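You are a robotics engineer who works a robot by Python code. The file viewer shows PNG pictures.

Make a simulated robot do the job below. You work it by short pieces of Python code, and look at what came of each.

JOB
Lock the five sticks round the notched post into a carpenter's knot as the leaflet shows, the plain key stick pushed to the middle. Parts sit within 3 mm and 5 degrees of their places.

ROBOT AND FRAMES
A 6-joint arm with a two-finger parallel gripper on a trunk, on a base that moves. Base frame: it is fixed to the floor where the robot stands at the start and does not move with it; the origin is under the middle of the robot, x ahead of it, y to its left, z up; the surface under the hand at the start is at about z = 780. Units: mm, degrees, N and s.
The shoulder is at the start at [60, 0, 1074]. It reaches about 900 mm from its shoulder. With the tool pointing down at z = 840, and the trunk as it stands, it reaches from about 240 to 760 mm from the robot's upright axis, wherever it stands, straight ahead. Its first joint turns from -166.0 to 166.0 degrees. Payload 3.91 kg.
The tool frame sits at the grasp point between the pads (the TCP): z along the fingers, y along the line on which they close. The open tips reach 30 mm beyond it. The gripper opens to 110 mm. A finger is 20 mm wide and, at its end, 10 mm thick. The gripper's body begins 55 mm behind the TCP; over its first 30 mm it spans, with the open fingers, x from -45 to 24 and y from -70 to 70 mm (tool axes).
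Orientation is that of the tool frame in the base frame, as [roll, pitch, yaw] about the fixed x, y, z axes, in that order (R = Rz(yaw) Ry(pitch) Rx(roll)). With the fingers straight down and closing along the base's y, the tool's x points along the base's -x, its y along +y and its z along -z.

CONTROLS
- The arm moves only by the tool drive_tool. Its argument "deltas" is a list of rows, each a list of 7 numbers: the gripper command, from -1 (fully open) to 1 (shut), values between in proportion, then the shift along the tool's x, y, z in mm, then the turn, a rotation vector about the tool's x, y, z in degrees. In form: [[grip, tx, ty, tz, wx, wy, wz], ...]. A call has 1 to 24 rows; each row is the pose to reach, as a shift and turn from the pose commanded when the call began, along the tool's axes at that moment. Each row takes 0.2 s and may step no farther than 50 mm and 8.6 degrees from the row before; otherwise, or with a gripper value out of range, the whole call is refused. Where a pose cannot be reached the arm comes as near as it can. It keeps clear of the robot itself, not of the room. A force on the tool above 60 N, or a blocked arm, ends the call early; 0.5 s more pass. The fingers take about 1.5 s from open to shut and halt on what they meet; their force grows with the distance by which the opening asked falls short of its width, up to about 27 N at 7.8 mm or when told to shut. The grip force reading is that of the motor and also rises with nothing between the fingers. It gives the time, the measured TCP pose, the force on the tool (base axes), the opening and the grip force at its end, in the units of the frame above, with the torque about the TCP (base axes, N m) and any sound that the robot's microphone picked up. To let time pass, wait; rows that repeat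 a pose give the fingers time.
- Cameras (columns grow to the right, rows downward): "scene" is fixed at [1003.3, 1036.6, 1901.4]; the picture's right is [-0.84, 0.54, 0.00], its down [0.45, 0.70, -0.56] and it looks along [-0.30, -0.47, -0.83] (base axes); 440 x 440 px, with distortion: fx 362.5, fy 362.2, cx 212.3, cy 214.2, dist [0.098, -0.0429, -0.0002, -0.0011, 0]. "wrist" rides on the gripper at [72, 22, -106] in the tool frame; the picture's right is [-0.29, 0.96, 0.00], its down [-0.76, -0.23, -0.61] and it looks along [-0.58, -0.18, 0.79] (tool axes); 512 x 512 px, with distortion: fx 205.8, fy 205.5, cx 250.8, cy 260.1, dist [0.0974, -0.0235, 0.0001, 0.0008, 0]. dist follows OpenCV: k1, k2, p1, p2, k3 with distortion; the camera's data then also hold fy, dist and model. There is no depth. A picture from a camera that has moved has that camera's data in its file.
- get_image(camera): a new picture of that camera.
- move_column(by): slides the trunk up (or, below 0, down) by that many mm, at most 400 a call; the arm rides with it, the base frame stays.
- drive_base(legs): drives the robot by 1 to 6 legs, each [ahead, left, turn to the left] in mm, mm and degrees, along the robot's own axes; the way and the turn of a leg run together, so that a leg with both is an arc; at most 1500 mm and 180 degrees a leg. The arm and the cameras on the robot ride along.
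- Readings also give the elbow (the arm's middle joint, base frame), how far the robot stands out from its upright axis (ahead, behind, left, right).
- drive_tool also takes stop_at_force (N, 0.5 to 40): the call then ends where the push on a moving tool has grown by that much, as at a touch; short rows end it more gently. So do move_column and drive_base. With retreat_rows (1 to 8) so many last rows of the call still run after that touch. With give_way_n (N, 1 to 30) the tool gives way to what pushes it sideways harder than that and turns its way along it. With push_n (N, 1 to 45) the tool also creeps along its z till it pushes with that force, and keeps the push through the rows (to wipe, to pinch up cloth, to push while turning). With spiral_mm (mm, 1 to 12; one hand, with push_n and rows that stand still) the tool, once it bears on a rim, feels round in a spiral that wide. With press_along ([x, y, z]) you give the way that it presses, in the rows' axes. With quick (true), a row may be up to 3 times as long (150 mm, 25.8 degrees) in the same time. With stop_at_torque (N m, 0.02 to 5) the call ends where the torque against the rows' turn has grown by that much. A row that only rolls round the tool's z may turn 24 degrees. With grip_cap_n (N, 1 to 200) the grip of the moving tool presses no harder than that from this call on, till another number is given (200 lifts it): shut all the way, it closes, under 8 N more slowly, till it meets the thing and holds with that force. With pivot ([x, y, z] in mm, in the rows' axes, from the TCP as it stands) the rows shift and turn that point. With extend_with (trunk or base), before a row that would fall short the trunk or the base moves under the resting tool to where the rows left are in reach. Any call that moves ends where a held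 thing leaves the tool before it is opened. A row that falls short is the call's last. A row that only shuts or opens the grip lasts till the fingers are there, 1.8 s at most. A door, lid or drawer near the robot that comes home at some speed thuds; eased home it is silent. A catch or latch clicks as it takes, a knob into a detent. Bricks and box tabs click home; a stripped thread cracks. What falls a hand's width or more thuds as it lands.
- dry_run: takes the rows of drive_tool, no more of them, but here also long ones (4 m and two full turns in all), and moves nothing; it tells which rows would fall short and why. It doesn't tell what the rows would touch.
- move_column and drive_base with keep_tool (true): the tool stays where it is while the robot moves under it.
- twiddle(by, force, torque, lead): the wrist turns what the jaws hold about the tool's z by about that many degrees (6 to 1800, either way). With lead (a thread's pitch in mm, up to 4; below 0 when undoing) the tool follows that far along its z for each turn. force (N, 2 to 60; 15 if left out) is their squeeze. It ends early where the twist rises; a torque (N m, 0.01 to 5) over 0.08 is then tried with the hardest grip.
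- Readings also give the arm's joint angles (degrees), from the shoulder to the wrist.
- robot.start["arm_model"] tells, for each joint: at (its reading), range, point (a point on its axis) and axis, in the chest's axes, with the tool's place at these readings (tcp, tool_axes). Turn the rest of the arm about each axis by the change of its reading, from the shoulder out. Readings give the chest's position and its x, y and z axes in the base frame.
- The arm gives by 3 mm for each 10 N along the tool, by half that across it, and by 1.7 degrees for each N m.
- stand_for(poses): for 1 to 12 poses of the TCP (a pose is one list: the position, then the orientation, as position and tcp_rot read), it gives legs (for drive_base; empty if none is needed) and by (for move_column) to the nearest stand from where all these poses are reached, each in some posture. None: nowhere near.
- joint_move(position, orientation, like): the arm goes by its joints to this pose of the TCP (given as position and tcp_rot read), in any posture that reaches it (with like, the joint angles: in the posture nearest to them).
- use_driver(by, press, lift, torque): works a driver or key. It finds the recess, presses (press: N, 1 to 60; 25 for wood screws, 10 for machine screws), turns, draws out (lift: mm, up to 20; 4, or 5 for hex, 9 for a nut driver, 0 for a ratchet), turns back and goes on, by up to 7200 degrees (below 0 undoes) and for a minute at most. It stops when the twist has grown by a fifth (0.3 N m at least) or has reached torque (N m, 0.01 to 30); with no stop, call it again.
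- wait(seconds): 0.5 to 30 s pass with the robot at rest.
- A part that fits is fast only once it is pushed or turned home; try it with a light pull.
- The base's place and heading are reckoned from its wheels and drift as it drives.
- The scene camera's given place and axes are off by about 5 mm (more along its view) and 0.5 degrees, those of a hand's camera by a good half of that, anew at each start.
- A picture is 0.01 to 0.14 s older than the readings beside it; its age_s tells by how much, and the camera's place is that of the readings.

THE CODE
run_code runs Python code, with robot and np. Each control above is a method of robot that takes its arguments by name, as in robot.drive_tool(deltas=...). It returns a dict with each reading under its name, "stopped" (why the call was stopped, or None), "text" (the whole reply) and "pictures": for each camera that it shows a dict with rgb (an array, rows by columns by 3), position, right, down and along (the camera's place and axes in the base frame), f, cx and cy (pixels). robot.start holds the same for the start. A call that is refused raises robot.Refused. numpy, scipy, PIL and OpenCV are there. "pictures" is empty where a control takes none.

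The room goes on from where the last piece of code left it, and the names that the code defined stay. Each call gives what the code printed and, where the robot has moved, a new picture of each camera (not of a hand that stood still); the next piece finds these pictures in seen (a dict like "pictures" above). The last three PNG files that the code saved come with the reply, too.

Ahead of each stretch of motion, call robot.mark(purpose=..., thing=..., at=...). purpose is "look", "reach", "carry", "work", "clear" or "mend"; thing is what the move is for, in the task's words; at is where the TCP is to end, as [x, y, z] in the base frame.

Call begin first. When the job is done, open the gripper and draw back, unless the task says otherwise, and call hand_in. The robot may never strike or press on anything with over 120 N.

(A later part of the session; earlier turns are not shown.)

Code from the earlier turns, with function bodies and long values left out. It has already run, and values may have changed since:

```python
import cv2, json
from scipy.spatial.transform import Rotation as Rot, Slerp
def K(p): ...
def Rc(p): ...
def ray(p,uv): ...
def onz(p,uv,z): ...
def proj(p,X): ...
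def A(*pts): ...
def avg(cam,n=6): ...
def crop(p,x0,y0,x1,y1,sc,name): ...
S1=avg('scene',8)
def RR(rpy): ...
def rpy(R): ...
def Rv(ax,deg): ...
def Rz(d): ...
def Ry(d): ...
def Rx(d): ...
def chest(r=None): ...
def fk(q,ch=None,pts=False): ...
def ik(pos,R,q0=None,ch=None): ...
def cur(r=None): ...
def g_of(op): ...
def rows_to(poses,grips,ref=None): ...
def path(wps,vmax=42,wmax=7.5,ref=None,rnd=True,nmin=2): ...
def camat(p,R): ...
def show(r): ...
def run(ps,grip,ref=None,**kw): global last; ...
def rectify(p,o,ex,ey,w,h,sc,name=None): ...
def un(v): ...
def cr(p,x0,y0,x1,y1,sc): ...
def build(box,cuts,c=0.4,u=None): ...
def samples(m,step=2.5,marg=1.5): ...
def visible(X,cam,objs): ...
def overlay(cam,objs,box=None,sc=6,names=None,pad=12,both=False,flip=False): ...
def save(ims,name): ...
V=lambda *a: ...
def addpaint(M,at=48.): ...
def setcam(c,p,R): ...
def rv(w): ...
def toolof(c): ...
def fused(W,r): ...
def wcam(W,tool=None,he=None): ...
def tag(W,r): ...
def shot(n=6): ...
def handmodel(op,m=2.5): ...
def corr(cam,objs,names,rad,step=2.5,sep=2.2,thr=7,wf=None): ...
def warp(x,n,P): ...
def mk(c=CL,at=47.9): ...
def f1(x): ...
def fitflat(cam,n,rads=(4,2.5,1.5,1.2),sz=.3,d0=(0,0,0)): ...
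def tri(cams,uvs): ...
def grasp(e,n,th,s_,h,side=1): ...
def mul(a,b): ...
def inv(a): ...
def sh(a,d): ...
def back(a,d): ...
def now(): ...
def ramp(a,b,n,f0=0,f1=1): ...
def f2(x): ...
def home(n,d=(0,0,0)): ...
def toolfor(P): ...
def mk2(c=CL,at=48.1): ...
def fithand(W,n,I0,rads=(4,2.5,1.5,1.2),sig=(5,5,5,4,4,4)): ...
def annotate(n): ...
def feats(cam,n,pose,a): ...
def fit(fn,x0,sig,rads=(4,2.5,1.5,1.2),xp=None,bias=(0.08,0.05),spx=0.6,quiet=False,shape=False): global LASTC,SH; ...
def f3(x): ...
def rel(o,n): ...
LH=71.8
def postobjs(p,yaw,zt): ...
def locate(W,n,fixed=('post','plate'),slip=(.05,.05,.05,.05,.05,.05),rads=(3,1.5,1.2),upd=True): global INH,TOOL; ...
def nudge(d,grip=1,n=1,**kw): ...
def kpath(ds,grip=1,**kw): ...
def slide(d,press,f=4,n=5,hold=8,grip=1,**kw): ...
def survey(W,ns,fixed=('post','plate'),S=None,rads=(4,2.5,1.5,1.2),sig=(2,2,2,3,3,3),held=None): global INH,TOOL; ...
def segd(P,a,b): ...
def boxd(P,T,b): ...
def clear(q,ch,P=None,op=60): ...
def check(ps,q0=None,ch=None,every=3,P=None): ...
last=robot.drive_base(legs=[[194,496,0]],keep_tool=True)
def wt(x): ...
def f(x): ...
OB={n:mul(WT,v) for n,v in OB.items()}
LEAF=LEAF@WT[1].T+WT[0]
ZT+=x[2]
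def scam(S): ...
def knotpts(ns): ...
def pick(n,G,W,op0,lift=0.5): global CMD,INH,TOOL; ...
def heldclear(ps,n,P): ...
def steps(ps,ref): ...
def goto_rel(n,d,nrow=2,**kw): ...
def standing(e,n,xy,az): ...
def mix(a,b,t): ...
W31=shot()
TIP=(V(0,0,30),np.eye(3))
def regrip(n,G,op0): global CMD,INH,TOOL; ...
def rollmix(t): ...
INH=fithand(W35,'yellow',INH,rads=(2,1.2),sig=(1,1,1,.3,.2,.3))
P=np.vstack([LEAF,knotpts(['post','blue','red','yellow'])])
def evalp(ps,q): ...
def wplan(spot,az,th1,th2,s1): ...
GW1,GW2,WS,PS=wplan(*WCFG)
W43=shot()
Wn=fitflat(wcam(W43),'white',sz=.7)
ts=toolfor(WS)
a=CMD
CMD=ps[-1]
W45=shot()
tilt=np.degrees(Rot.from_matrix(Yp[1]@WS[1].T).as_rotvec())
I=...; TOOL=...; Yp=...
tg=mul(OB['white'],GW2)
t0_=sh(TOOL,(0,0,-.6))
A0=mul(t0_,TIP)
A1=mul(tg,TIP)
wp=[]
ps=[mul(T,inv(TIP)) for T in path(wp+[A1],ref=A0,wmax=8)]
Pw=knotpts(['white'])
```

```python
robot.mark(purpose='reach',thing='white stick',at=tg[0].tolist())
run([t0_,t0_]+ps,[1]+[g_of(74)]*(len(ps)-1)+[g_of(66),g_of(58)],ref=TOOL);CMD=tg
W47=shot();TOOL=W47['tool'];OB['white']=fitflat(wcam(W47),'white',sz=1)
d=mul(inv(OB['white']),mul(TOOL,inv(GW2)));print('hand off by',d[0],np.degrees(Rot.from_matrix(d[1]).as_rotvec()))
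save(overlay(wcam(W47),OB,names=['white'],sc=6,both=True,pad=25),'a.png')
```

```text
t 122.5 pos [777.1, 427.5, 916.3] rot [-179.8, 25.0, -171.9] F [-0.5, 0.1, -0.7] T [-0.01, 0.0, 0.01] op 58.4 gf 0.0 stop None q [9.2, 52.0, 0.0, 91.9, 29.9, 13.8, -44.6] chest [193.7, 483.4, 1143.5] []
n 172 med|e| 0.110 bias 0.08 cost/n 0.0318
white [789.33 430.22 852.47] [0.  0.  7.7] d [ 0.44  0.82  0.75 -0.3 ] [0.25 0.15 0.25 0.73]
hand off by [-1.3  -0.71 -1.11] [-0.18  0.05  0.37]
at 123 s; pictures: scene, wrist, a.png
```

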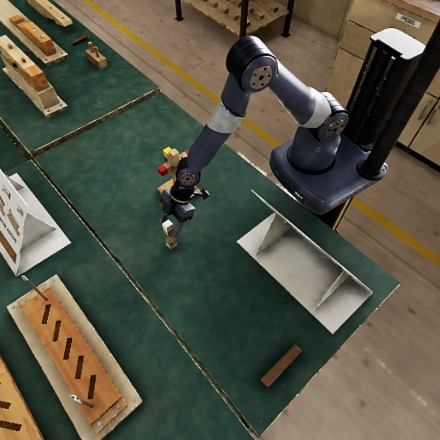

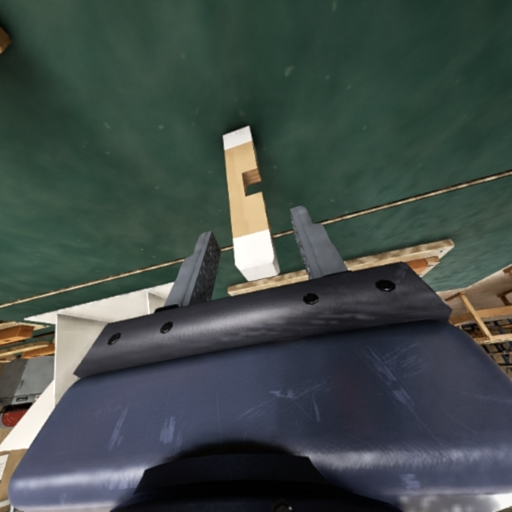

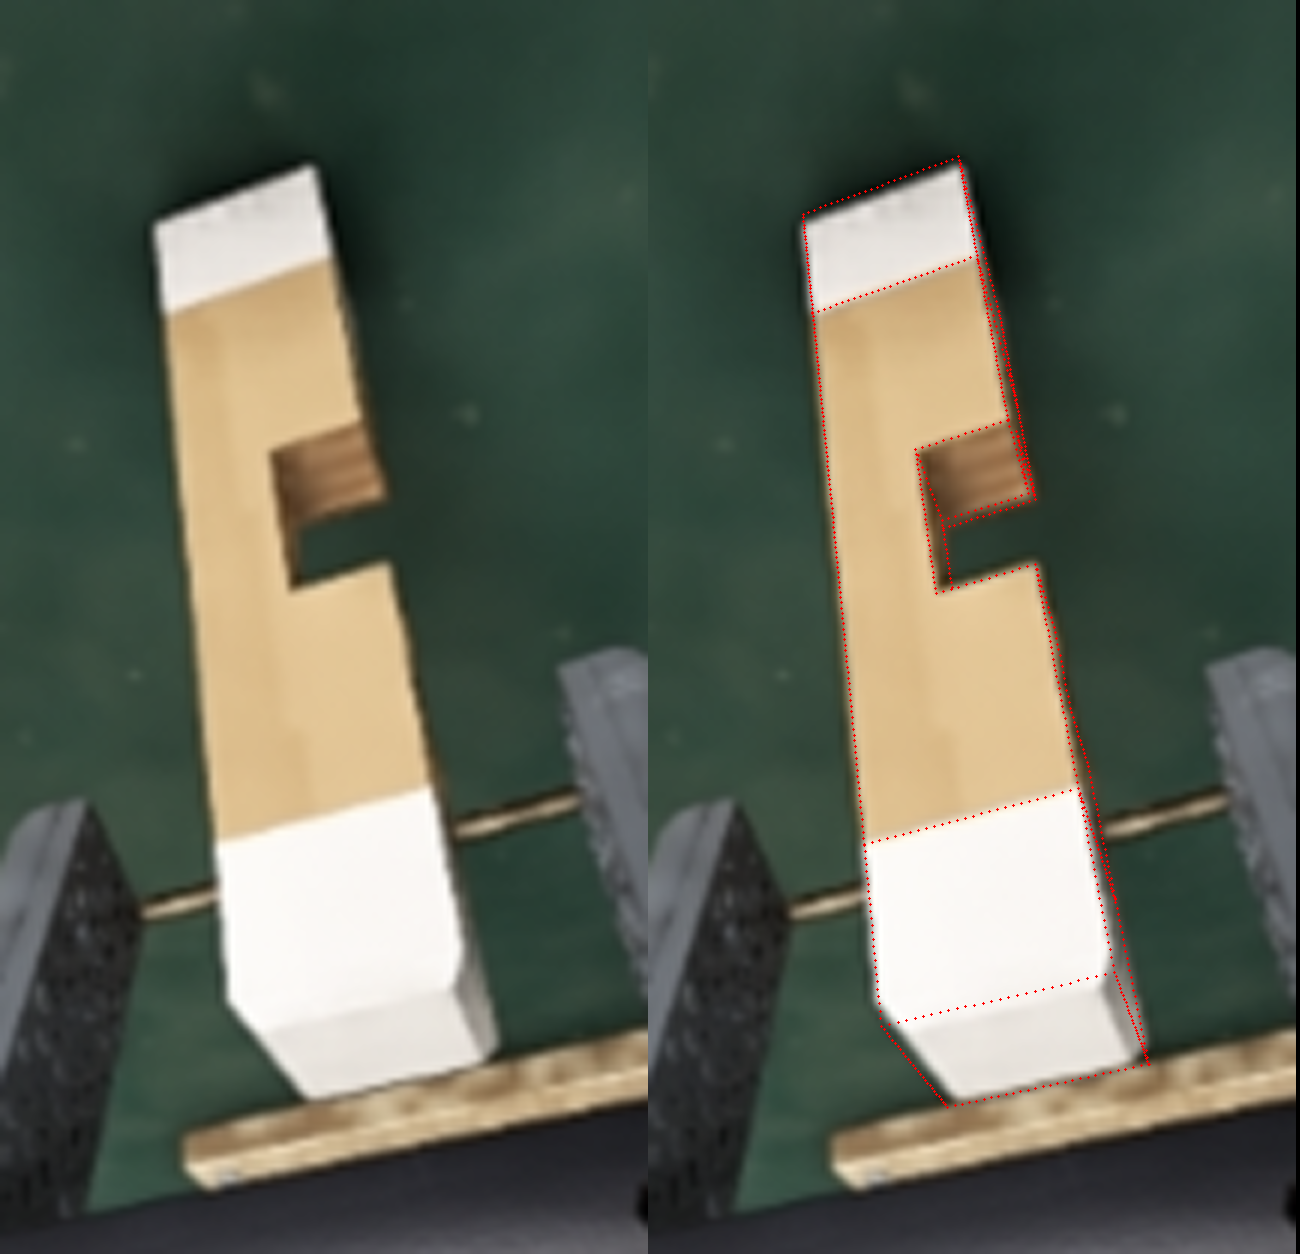

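```python
GW2=grasp((0,0,1),(-1,0,0),65,38.3,0.2)
W48,I=regrip('white',GW2,58)
Rw=TOOL[1].T@Rz(rpy(TOOL[1]@inv(GW2)[1])[2])
INH=fithand(W48,'white',(I[0],Rw),rads=(1.5,1.2),sig=(5,5,5,.2,.15,.2))
t1=toolfor(home('white',(-32,22,0)))
ps=path([sh(CMD,(-12,-6,25)),toolfor(home('white',(-35,128,-5))),toolfor(home('white',(-48,80,0))),t1],ref=CMD,vmax=30)
check(ps,every=3,P=P);heldclear(ps,'white',P);print(len(ps),steps(ps,CMD));print(robot.dry_run(deltas=rows_to(ps,[1]*len(ps),CMD))['text'])
```

```text
t 123.6 pos [776.3, 427.9, 916.6] rot [180.0, 25.1, -171.9] F [0.0, 0.2, 1.2] T [0.03, 0.04, 0.02] op 25.1 gf 27.5 stop None q [9.3, 51.9, 0.0, 91.8, 30.6, 14.1, -45.3] chest [193.6, 483.4, 1143.6] []
n 111 med|e| 0.086 bias 0.07 cost/n 0.0236
white in hand d [-0.32  0.33  0.32 -0.22  0.05  0.03] sd [0.53 0.19 0.59 0.16 0.28 0.81]
world rot change [-0.2  -0.    0.47]
n 111 med|e| 0.087 bias 0.07 cost/n 0.0265
white in hand d [-0.03 -0.    0.03 -0.12  0.01  0.  ] sd [0.35 0.12 0.38 0.12 0.13 0.19]
0 [772. 426. 927.] [ 10.  50.   0.  93.  29.  15. -44.] err 0.0 clear body 96
3 [706. 402. 956.] [ 15.  41.   0. 105.  42.  14. -61.] err 0.0 clear body 49
6 [624. 373. 975.] [ 24.  32.   0. 118.  58.  15. -86.] err 0.0 clear fing 23
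7 [597. 363. 981.] [ 28.  29.   0. 121.  60.  17. -92.] err 0.0 clear fing 18
8 [573. 351. 987.] [ 32.  27.   0. 124.  60.  19. -97.] err 0.0 clear fing 19
9 [559. 331. 992.] [ 38.  26.   0. 124.  57.  21. -98.] err 0.0 clear fing 32
12 [574. 255. 995.] [ 46.  31.   0. 113.  46.  29. -94.] err 0.0 clear fing 22
13 [578. 246. 995.] [ 47.  32.   0. 111.  45.  30. -93.] err 0.0 clear fing 22
held clear [171, 156, 133, 107, 84, 65, 56, 50, 43, 35, 30, 27, 19, 9]
over table [10, 23, 33, 39, 46, 52, 58, 64, 70, 75, 77, 78, 78, 78]
14 (np.float64(29.58514250796512), np.float64(0.08145442605513832))
every row is in reach
at 124 s; pictures: scene, wrist
```

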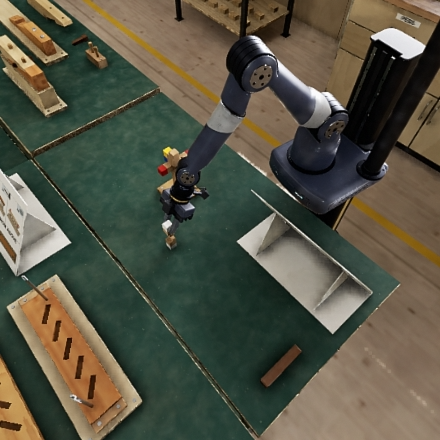

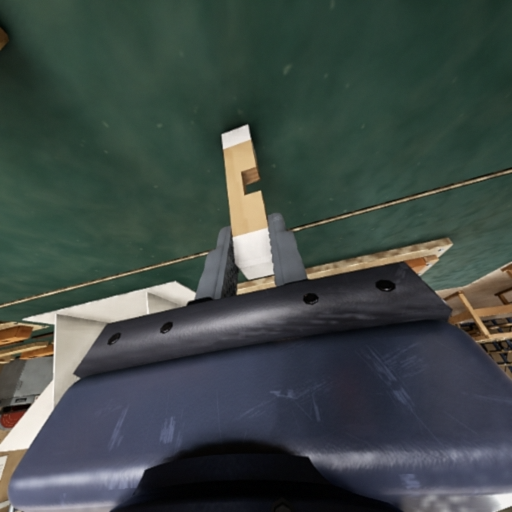

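```python
robot.mark(purpose='carry',thing='white stick',at=toolfor(home('white'))[0].tolist())
t1=toolfor(home('white',(-30,32,0)))
ps=path([sh(CMD,(-12,-6,25)),toolfor(home('white',(-30,125,-5))),toolfor(home('white',(-46,80,0))),t1],ref=CMD,vmax=30);heldclear(ps,'white',P)
run(ps,1,ref=CMD);CMD=t1
W49=shot();INH=fithand(W49,'white',INH,rads=(2,1.2),sig=(.5,.5,.5,.15,.1,.15))
L=survey(W49,['blue','red','yellow'],held='white',sig=(.6,.6,.6,1,1,1))
save(overlay(L[0][0],OB,names=['blue','post','red','yellow','white'],sc=6,flip=True),'a.png')
```

```text
held clear [172, 157, 135, 110, 87, 67, 55, 49, 42, 33, 27, 26, 20, 17]
over table [10, 22, 33, 39, 45, 51, 57, 63, 69, 74, 77, 78, 78, 78]
t 126.8 pos [577.4, 255.0, 993.6] rot [179.9, 25.2, -171.5] F [-0.5, 0.2, -0.5] T [-0.02, 0.01, 0.01] op 25.1 gf 26.7 stop None q [45.8, 31.7, 0.0, 112.2, 46.3, 28.5, -93.6] chest [192.1, 482.3, 1143.6] []
n 111 med|e| 0.116 bias 0.09 cost/n 0.0234
white in hand d [ 0.13 -0.03 -0.11 -0.05 -0.03 -0.01] sd [0.24 0.11 0.26 0.11 0.09 0.15]
n 547 med|e| 0.136 bias 0.04 cost/n 0.0259
tool d [ 0.41 -0.48  0.17 -0.05  0.05 -0.  ]
blue from home [-0.12 -0.25 -0.28] [-0.   -1.63  0.2 ] sd [0.41 0.23 0.43 0.49 0.73 0.45]
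red from home [-0.39  0.29  0.12] [ 0.19 -1.49  0.12] sd [0.42 0.36 0.5  0.44 0.57 0.38]
yellow from home [-0.88  0.17 -0.27] [-0.11 -0.32 -0.56] sd [0.44 0.27 0.4  0.41 0.71 0.58]
held white [-30.61  30.79  -0.3 ] [-0.16 -0.15 -0.06] slip [ 0.   -0.01 -0.   -0.02 -0.03 -0.  ]
at 127 s; pictures: scene, wrist, a.png
```

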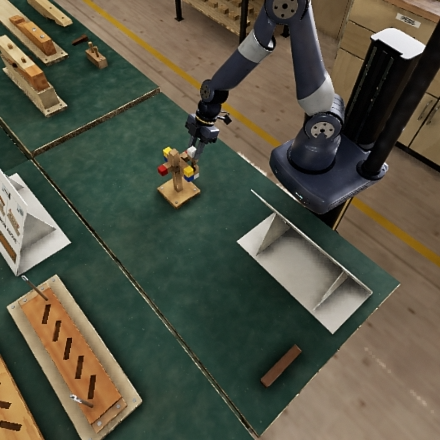

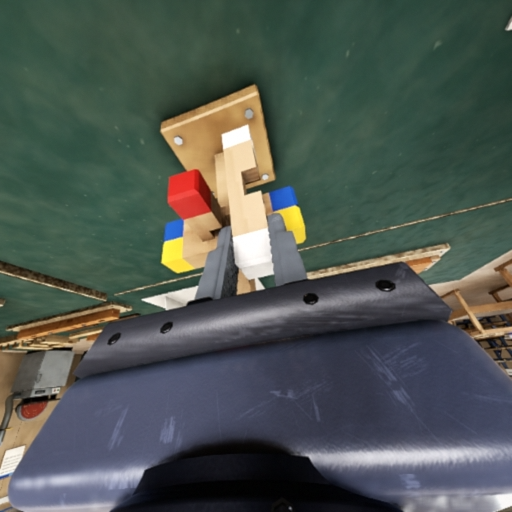

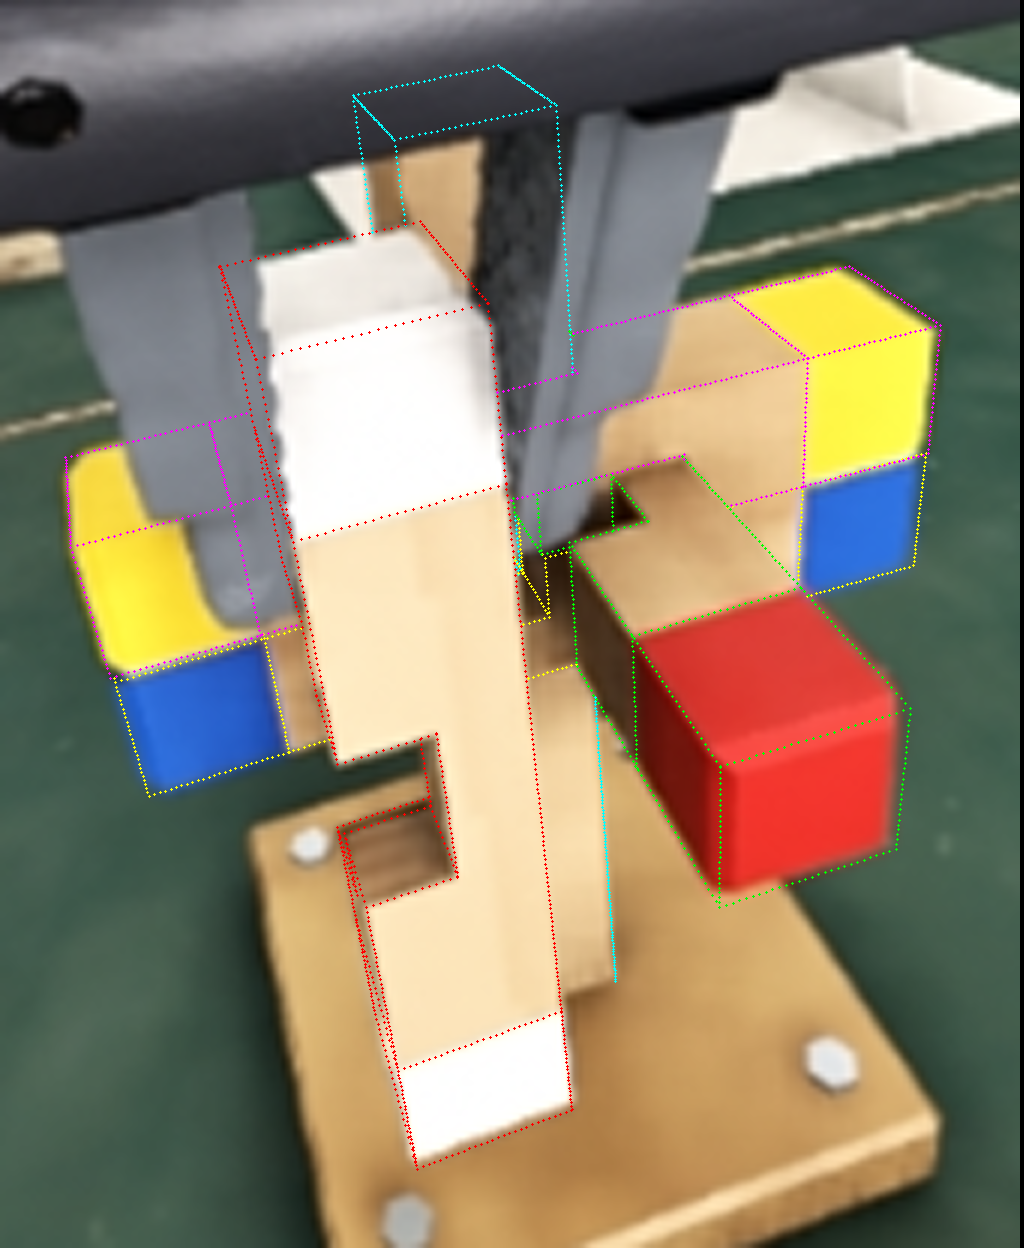

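```python
robot.mark(purpose='work',thing='white stick',at=toolfor(home('white'))[0].tolist())
t1=toolfor(home('white',(-15.3,17,-.5)))
run(path([t1],ref=TOOL,vmax=10),1,ref=TOOL)
W50=shot();c,o=locate(W50,'white',fixed=('post','plate','blue','red','yellow'))
```

```text
t 128.7 pos [595.7, 244.3, 993.1] rot [179.9, 25.2, -171.4] F [-0.3, -0.4, -0.2] T [0.0, -0.01, -0.03] op 25.1 gf 27.4 stop None q [45.0, 33.8, 0.0, 108.4, 44.1, 29.4, -90.5] chest [192.2, 482.2, 1143.6] []
n 548 med|e| 0.172 bias 0.02 cost/n 0.0306
tool d [ 0.27 -0.77 -0.28 -0.01  0.08 -0.06] [0.2  0.11 0.18] slip [-0. -0.  0. -0.  0. -0.]
white from home [-14.77  17.06  -1.56] [-0.12 -0.18 -0.03]
at 129 s; pictures: scene, wrist
```

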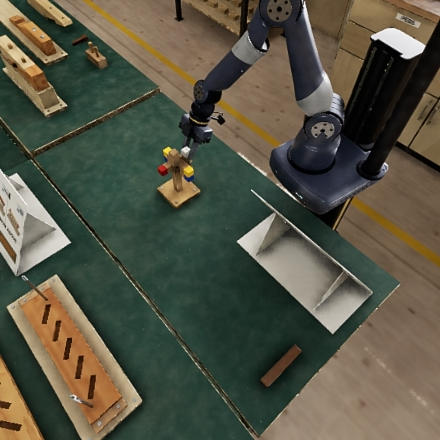

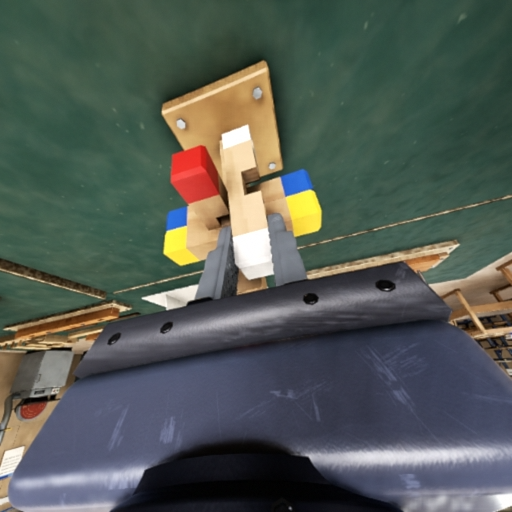

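```python
r=slide((0,0,1.0),(1,0,0),f=3,n=1,hold=9)
W51=shot();c,o=locate(W51,'white',fixed=('post','plate','blue','red','yellow'),slip=(.3,.1,.2,.2,.6,.2))
```

```text
t 131.0 pos [602.2, 245.4, 994.0] rot [180.0, 25.2, -171.4] F [-0.2, -0.7, 1.4] T [-0.01, -0.02, -0.02] op 25.1 gf 27.3 stop None q [44.1, 34.1, 0.0, 107.6, 43.4, 29.4, -89.0] chest [192.1, 482.3, 1143.7] []
n 559 med|e| 0.179 bias 0.06 cost/n 0.0474
tool d [-0.22 -0.92  0.04  0.06 -0.1  -0.1 ] [0.2  0.1  0.16] slip [-0.01 -0.    0.   -0.04 -0.04 -0.02]
white from home [-8.51 17.12 -0.78] [-0.18 -0.35 -0.06]
at 131 s; pictures: scene, wrist
```

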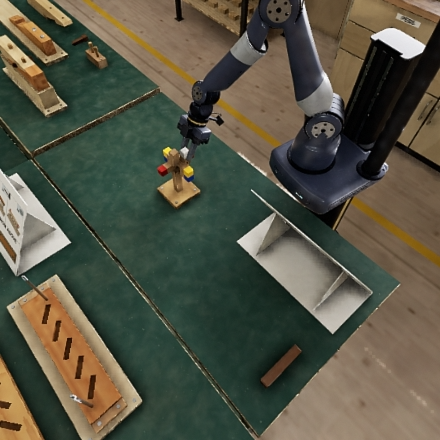

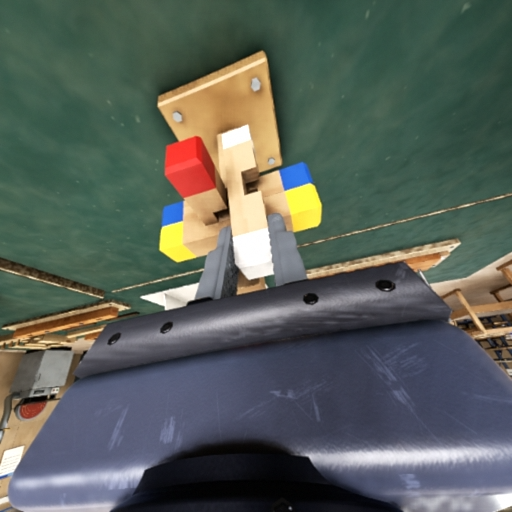

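```python
kpath([(3,-.8,.2),(5.8,-1.6,.25),(7.4,-2.2,.25),(8.3,-2.4,.25)],stop_at_force=5)
W52=shot();L=survey(W52,['blue','red','yellow'],held='white',sig=(.6,.6,.6,1,1,1),rads=(2.5,1.5,1.2))
save(overlay(L[0][0],OB,box=np.array([140,110,340,290]),names=['blue','red','yellow','white'],sc=4.8,flip=True,both=True),'a.png')
```

```text
t 132.1 pos [611.2, 244.7, 995.1] rot [179.9, 25.2, -171.5] F [-1.9, -1.2, 1.3] T [0.0, 0.03, -0.07] op 25.1 gf 26.9 stop None q [43.3, 34.7, 0.0, 106.3, 42.5, 29.5, -87.2] chest [192.0, 482.3, 1143.6] []
n 560 med|e| 0.121 bias 0.04 cost/n 0.0299
tool d [-0.7  -0.85 -0.27 -0.04  0.03 -0.01]
blue from home [-0.38 -0.15 -0.24] [-0.11 -1.39  0.17] sd [0.32 0.19 0.42 0.43 0.57 0.34]
red from home [-0.47  0.39  0.42] [-0.   -0.62 -0.06] sd [0.33 0.3  0.49 0.38 0.49 0.3 ]
yellow from home [-0.59  0.1  -0.27] [-0.02 -0.01 -0.34] sd [0.34 0.21 0.37 0.29 0.45 0.37]
held white [-0.49 15.07 -0.71] [-0.23 -0.2  -0.03] slip [-0.01  0.   -0.   -0.01  0.01 -0.  ]
at 132 s; pictures: scene, wrist, a.png
```

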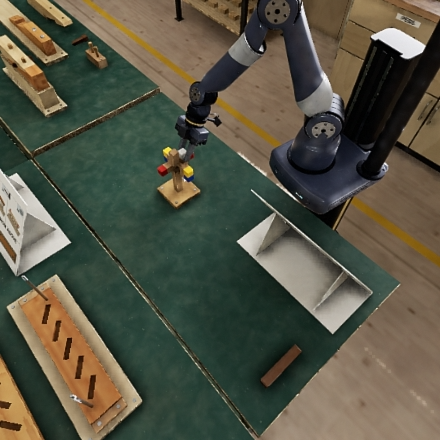

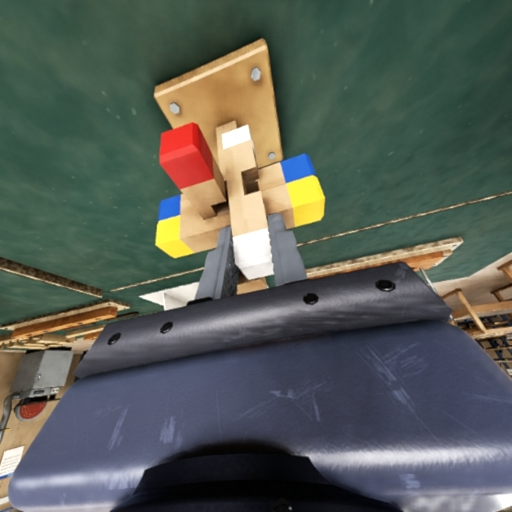

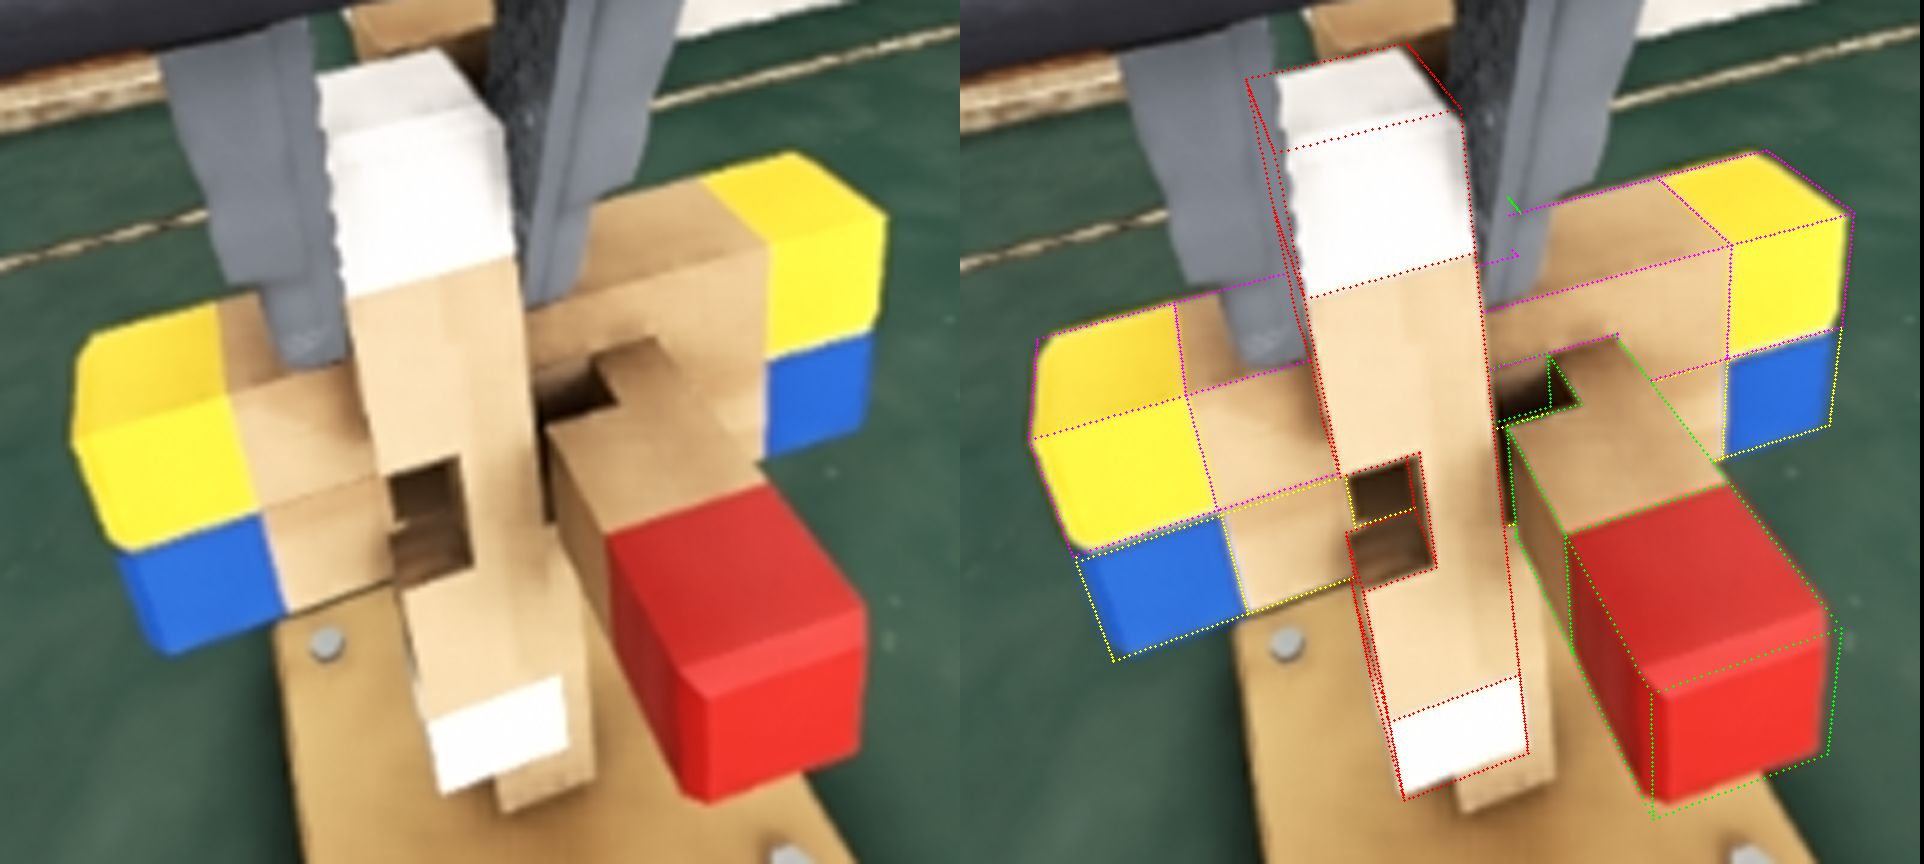

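```python
r=slide((0,-1,0),(0,-1,0),f=5,n=1,hold=10)
W53=shot();c,o=locate(W53,'white',fixed=('post','plate','blue','red','yellow'),slip=(.3,.1,.2,.2,.6,.2))
```

```text
t 134.4 pos [611.2, 236.2, 993.8] rot [179.8, 25.2, -171.4] F [-2.0, 0.9, 0.9] T [0.04, 0.04, 0.05] op 25.1 gf 26.9 stop None q [44.2, 35.4, 0.0, 105.0, 41.9, 30.5, -87.2] chest [192.0, 482.3, 1143.6] []
n 543 med|e| 0.149 bias 0.04 cost/n 0.0352
tool d [ 0.44 -0.67  0.13 -0.1   0.08  0.07] [0.16 0.09 0.14] slip [-0.    0.02 -0.    0.01  0.05 -0.01]
white from home [-0.45  6.72 -0.57] [-0.16 -0.11  0.11]
at 134 s; pictures: scene, wrist
```

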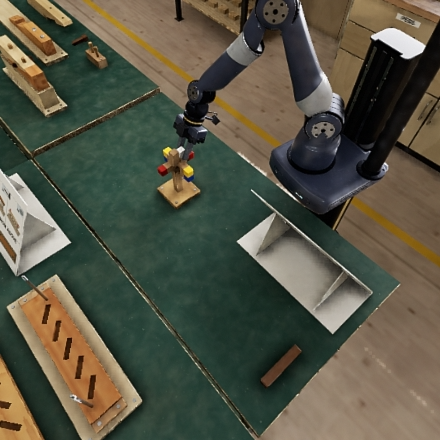

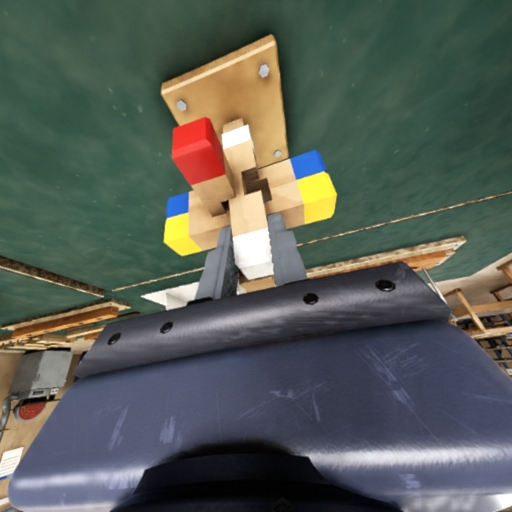

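```python
r=slide((0,-5.2,0),(0,-1,0),f=4,n=3,hold=4)
W54=shot();c,o=locate(W54,'white',fixed=('post','plate','blue','red','yellow'),slip=(.3,.1,.2,.2,.6,.2))
```

```text
t 136.0 pos [613.1, 228.7, 994.5] rot [179.6, 25.2, -171.4] F [-1.0, 1.2, 1.6] T [0.02, -0.01, 0.02] op 25.1 gf 26.7 stop None q [44.9, 36.0, 0.0, 103.8, 41.3, 31.4, -87.2] chest [192.0, 482.3, 1143.6] []
n 505 med|e| 0.166 bias 0.04 cost/n 0.0351
tool d [-0.1  -0.4   0.14 -0.13  0.06  0.01] [0.16 0.09 0.14] slip [-0.01  0.   -0.   -0.    0.02  0.01]
white from home [-0.34  0.05 -0.69] [-0.02 -0.09  0.17]
at 136 s; pictures: scene, wrist
```

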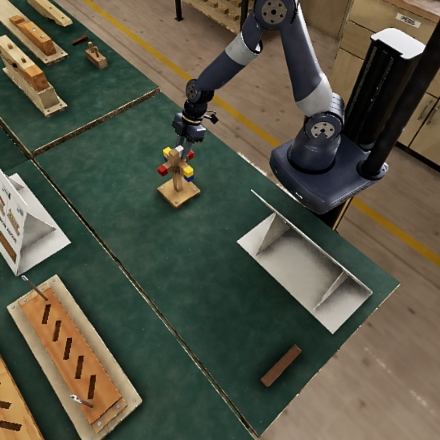

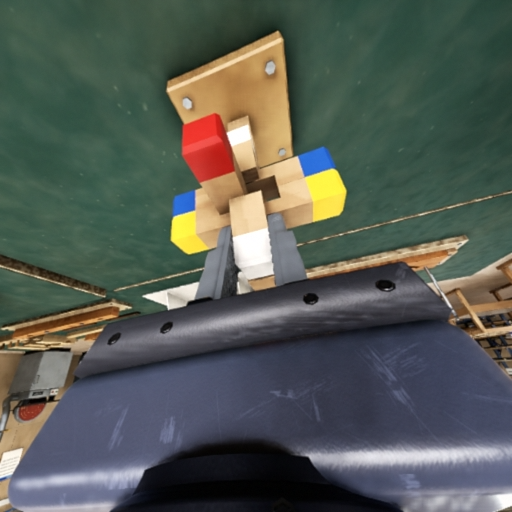

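```python
t0_=sh(TOOL,OB['post'][1]@V(0,-.35,0.1));t1=sh(t0_,OB['post'][1]@V(-30,0,32));t2=sh(t1,OB['post'][1]@V(-8,40,25))
robot.mark(purpose='clear',thing='white stick',at=t2[0].tolist())
ps=path([t1,t2],ref=t0_,vmax=20)
run([t0_,t0_]+ps,[1]+[g_of(48)]*(len(ps)+1),ref=TOOL);CMD=t2
W55=shot();L=survey(W55,['blue','red','yellow','white'],S=avg('scene'),sig=(.7,.7,.7,1,1,1),rads=(3,1.5,1.2))
save([overlay(L[0][0],OB,names=['blue','red','yellow','white'],sc=6,flip=True),overlay(L[1][0],OB,names=['blue','red','yellow','white'],sc=12)],'a.png')
im=cr(W31,0,0,256,300,3)
for u in proj(wcam(W31),LEAF): cv2.circle(im,tuple(((u+.5)*3).astype(int).tolist()),1,(255,0,0),-1)
im2=cr(S1,220,170,390,400,4)
for u in proj(scam(S1),LEAF): cv2.circle(im2,tuple(((u-[220,170]+.5)*4).astype(int).tolist()),1,(255,0,0),-1)
save([im,im2],'b.png')
P=np.vstack([LEAF,knotpts(['post','blue','red','yellow','white'])])
for th in(0,5,10):
    GK=grasp((-1,0,0),(0,0,1),th,47,-10.4+10*np.sin(np.radians(th)),-1)
    q=check([mul(OB['key'],GK)],[-45,70,0,50,0,50,40],P=P);print({k:round(v) for k,v in clear(q,None,P).items()});check([mul(home('key',(-110,0,0)),GK),mul(home('key',(-40,0,0)),GK)],P=P)
```

```text
t 138.8 pos [569.9, 263.9, 1050.6] rot [179.6, 25.2, -171.4] F [0.8, -0.6, -0.5] T [-0.02, -0.01, -0.01] op 48.0 gf 0.1 stop None q [45.9, 21.9, 0.0, 112.2, 35.9, 36.3, -81.7] chest [192.0, 482.4, 1143.6] []
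n 1249 med|e| 0.145 bias 0.04 cost/n 0.0190
tool d [ 0.34 -0.82  0.03 -0.07  0.05 -0.01]
blue from home [-0.37 -0.18 -0.31] [ 0.31 -1.17  0.35] sd [0.38 0.26 0.47 0.47 0.55 0.35]
red from home [-0.7   0.35  0.02] [-0.   -1.35 -0.08] sd [0.41 0.36 0.5  0.52 0.55 0.38]
yellow from home [-0.97  0.02 -0.65] [ 0.09 -0.91 -0.11] sd [0.35 0.22 0.35 0.29 0.53 0.28]
white from home [-0.83 -0.08 -0.98] [-0.1  -0.74 -0.03] sd [0.39 0.26 0.46 0.22 0.22 0.54]
0 [669. 937. 812.] [-47.  81.   0.  43.  -0.  56.  38.] err 0.0 clear fore 40
{'up': 116, 'fore': 40, 'wr': 125, 'body': 129, 'cam': 80, 'fing': 127}
0 [481. 222. 949.] [ 49.  36.   0. 111.  -0.  32. -57.] err 0.0 clear fing 74
1 [551. 233. 949.] [ 40.  40.   0. 103.  -0.  37. -48.] err 0.0 clear fing 4
0 [667. 937. 813.] [-48.  79.   0.  48.  -4.  49.  42.] err 0.0 clear fore 36
{'up': 130, 'fore': 36, 'wr': 108, 'body': 121, 'cam': 68, 'fing': 126}
0 [479. 222. 950.] [ 52.  36.   0. 113.   9.  29. -68.] err 0.0 clear fing 75
1 [548. 232. 950.] [ 43.  39.   0. 106.   7.  32. -57.] err 0.0 clear fing 5
0 [664. 936. 814.] [-49.  77.   0.  53. -10.  43.  47.] err 0.0 clear fore 27
{'up': 141, 'fore': 27, 'wr': 89, 'body': 114, 'cam': 57, 'fing': 125}
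0 [476. 222. 951.] [ 55.  35.   0. 115.  20.  27. -81.] err 0.0 clear fing 75
1 [545. 232. 951.] [ 45.  38.   0. 108.  17.  29. -68.] err 0.0 clear fing 5
at 139 s; pictures: scene, wrist, a.png, b.png
```

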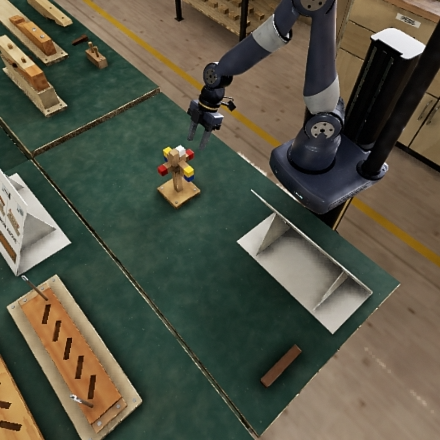

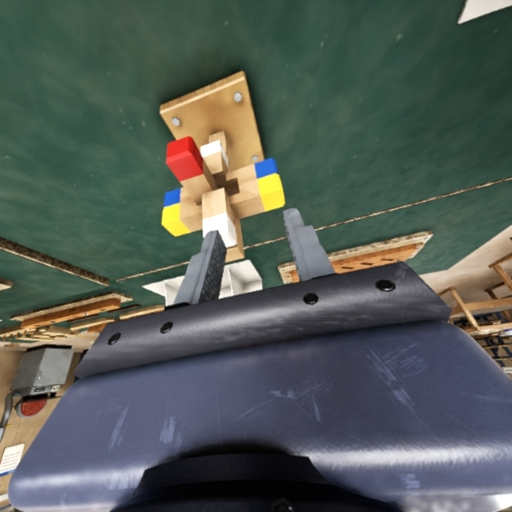

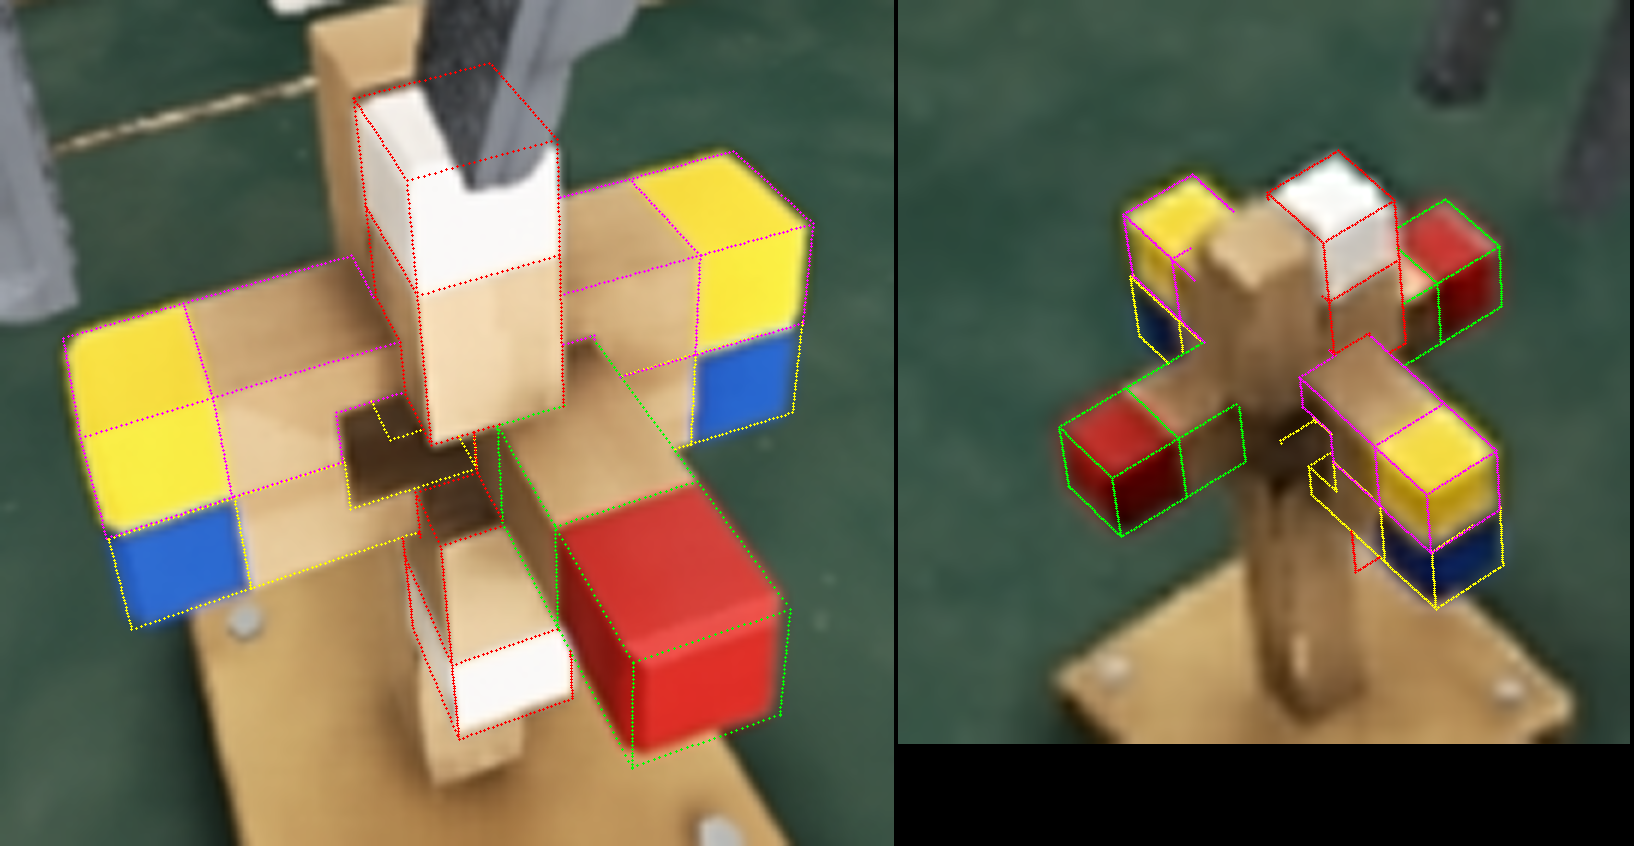

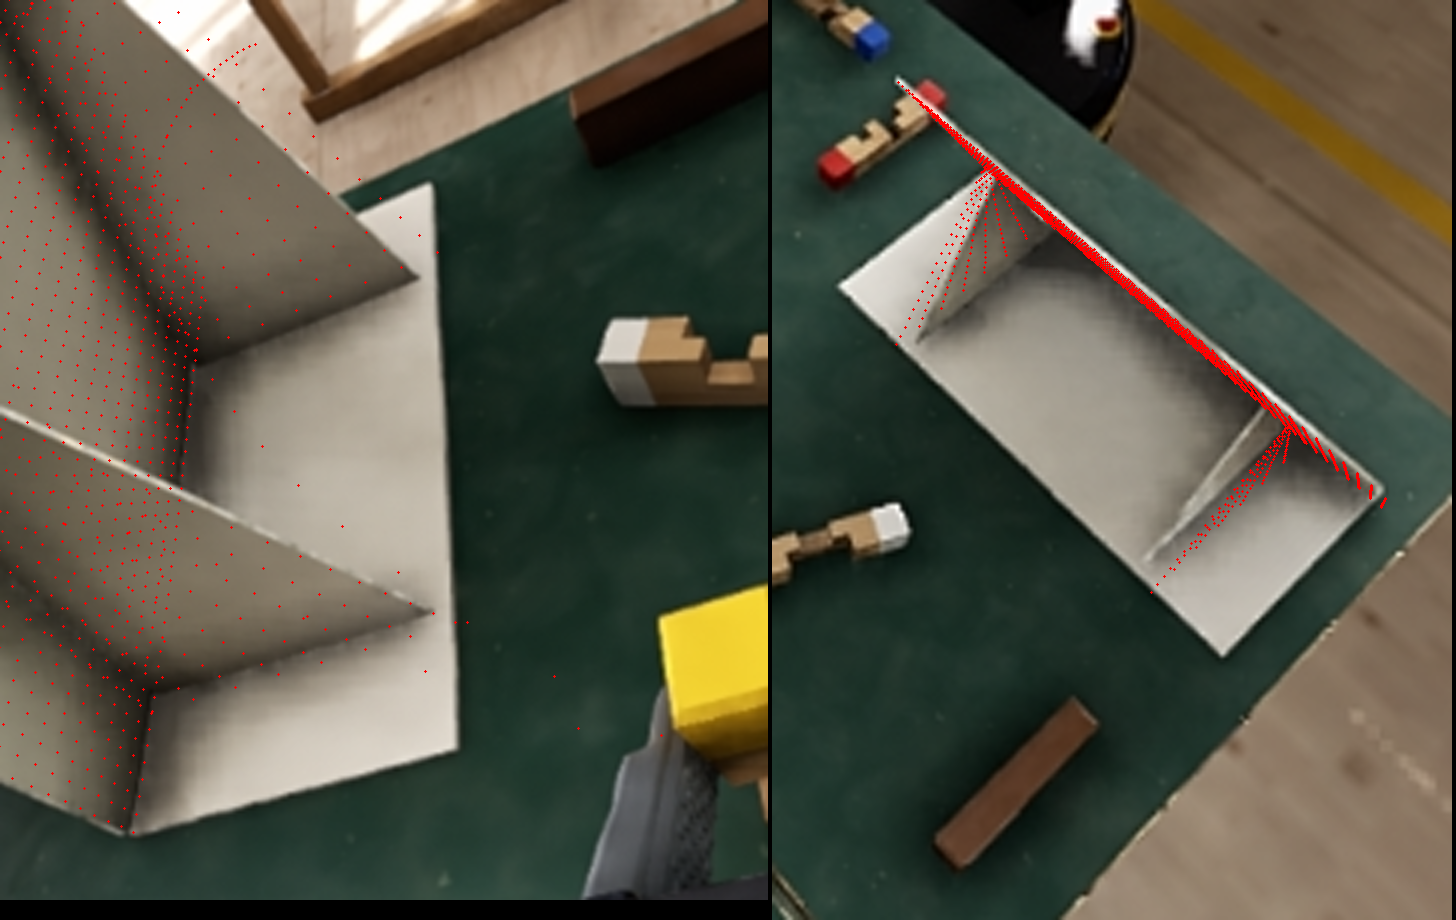

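```python
GK=grasp((-1,0,0),(0,0,1),0,47,-10.2,-1)
tg=mul(OB['key'],GK);pre=sh(tg,(0,0,38))
ps=path([(V(695,440,1020),mix(TOOL[1],tg[1],.7)),(V(700,720,930),tg[1]),pre],ref=TOOL,vmax=46)
q,t=evalp(ps,np.array(last['joint angles']));print(q,t,steps(ps,TOOL));check(ps,P=P,every=2)
dr=robot.dry_run(deltas=rows_to(ps,[0]*len(ps),TOOL))['text'];print(dr)
if int(t.split()[1][3:])>=35 and 'every row' in dr:
    robot.mark(purpose='reach',thing='key stick',at=tg[0].tolist())
    run(ps,g_of(48),ref=TOOL);CMD=pre
    W56=shot();print(pre[0],W56['tool'][0]);Kn=fitflat(wcam(W56),'key',sz=.7)
    save(overlay(wcam(W56),dict(OB,key=Kn),names=['key'],sc=6,both=True,pad=25),'a.png')
```

```text
[-46.97  76.55   0.    45.16  -0.02  58.29  38.32] n19 clr52 step14 err0 tot400 j5min33 (np.float64(43.41477573357957), np.float64(3.4754416232177197))
0 [ 578.  275. 1049.] [ 43.  22.   0. 112.  33.  35. -77.] err 0.0 clear fing 25
2 [ 622.  336. 1038.] [ 27.  24.   0. 109.  19.  33. -51.] err 0.0 clear fing 47
4 [ 671.  407. 1026.] [ 13.  30.   0. 101.   6.  38. -26.] err 0.0 clear fing 77
6 [ 696.  483. 1006.] [  1.  36.   0.  96.   2.  42. -11.] err 0.0 clear cam 61
8 [697. 566. 980.] [-10.  41.   0.  93.  -0.  42.   2.] err 0.0 clear cam 54
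10 [699. 649. 953.] [-20.  47.   0.  86.  -1.  44.  12.] err 0.0 clear cam 66
12 [697. 731. 926.] [-29.  55.   0.  77.  -0.  48.  20.] err 0.0 clear cam 79
14 [687. 812. 896.] [-37.  62.   0.  68.  -0.  50.  28.] err 0.0 clear cam 81
16 [676. 893. 867.] [-44.  71.   0.  55.  -0.  54.  35.] err 0.0 clear fore 82
18 [669. 937. 851.] [-47.  77.   0.  45.  -0.  58.  38.] err 0.0 clear fore 64
every row is in reach
t 143.7 pos [672.1, 937.2, 852.8] rot [-179.9, 0.1, -171.2] F [0.1, 0.2, -0.3] T [-0.02, 0.02, 0.0] op 48.0 gf 0.0 stop None q [-46.9, 76.1, 0.0, 45.5, -0.1, 58.2, 38.6] chest [194.1, 484.1, 1143.0] []
[669.33 937.03 850.52] [671.77 937.81 852.51]
n 55 med|e| 0.053 bias 0.08 cost/n 0.0083
key [716.63 944.12 792.72] [0.   0.   8.66] d [ 0.89 -0.36  0.   -0.46] [0.51 0.21 0.7  0.25]
at 144 s; pictures: scene, wrist, a.png
```

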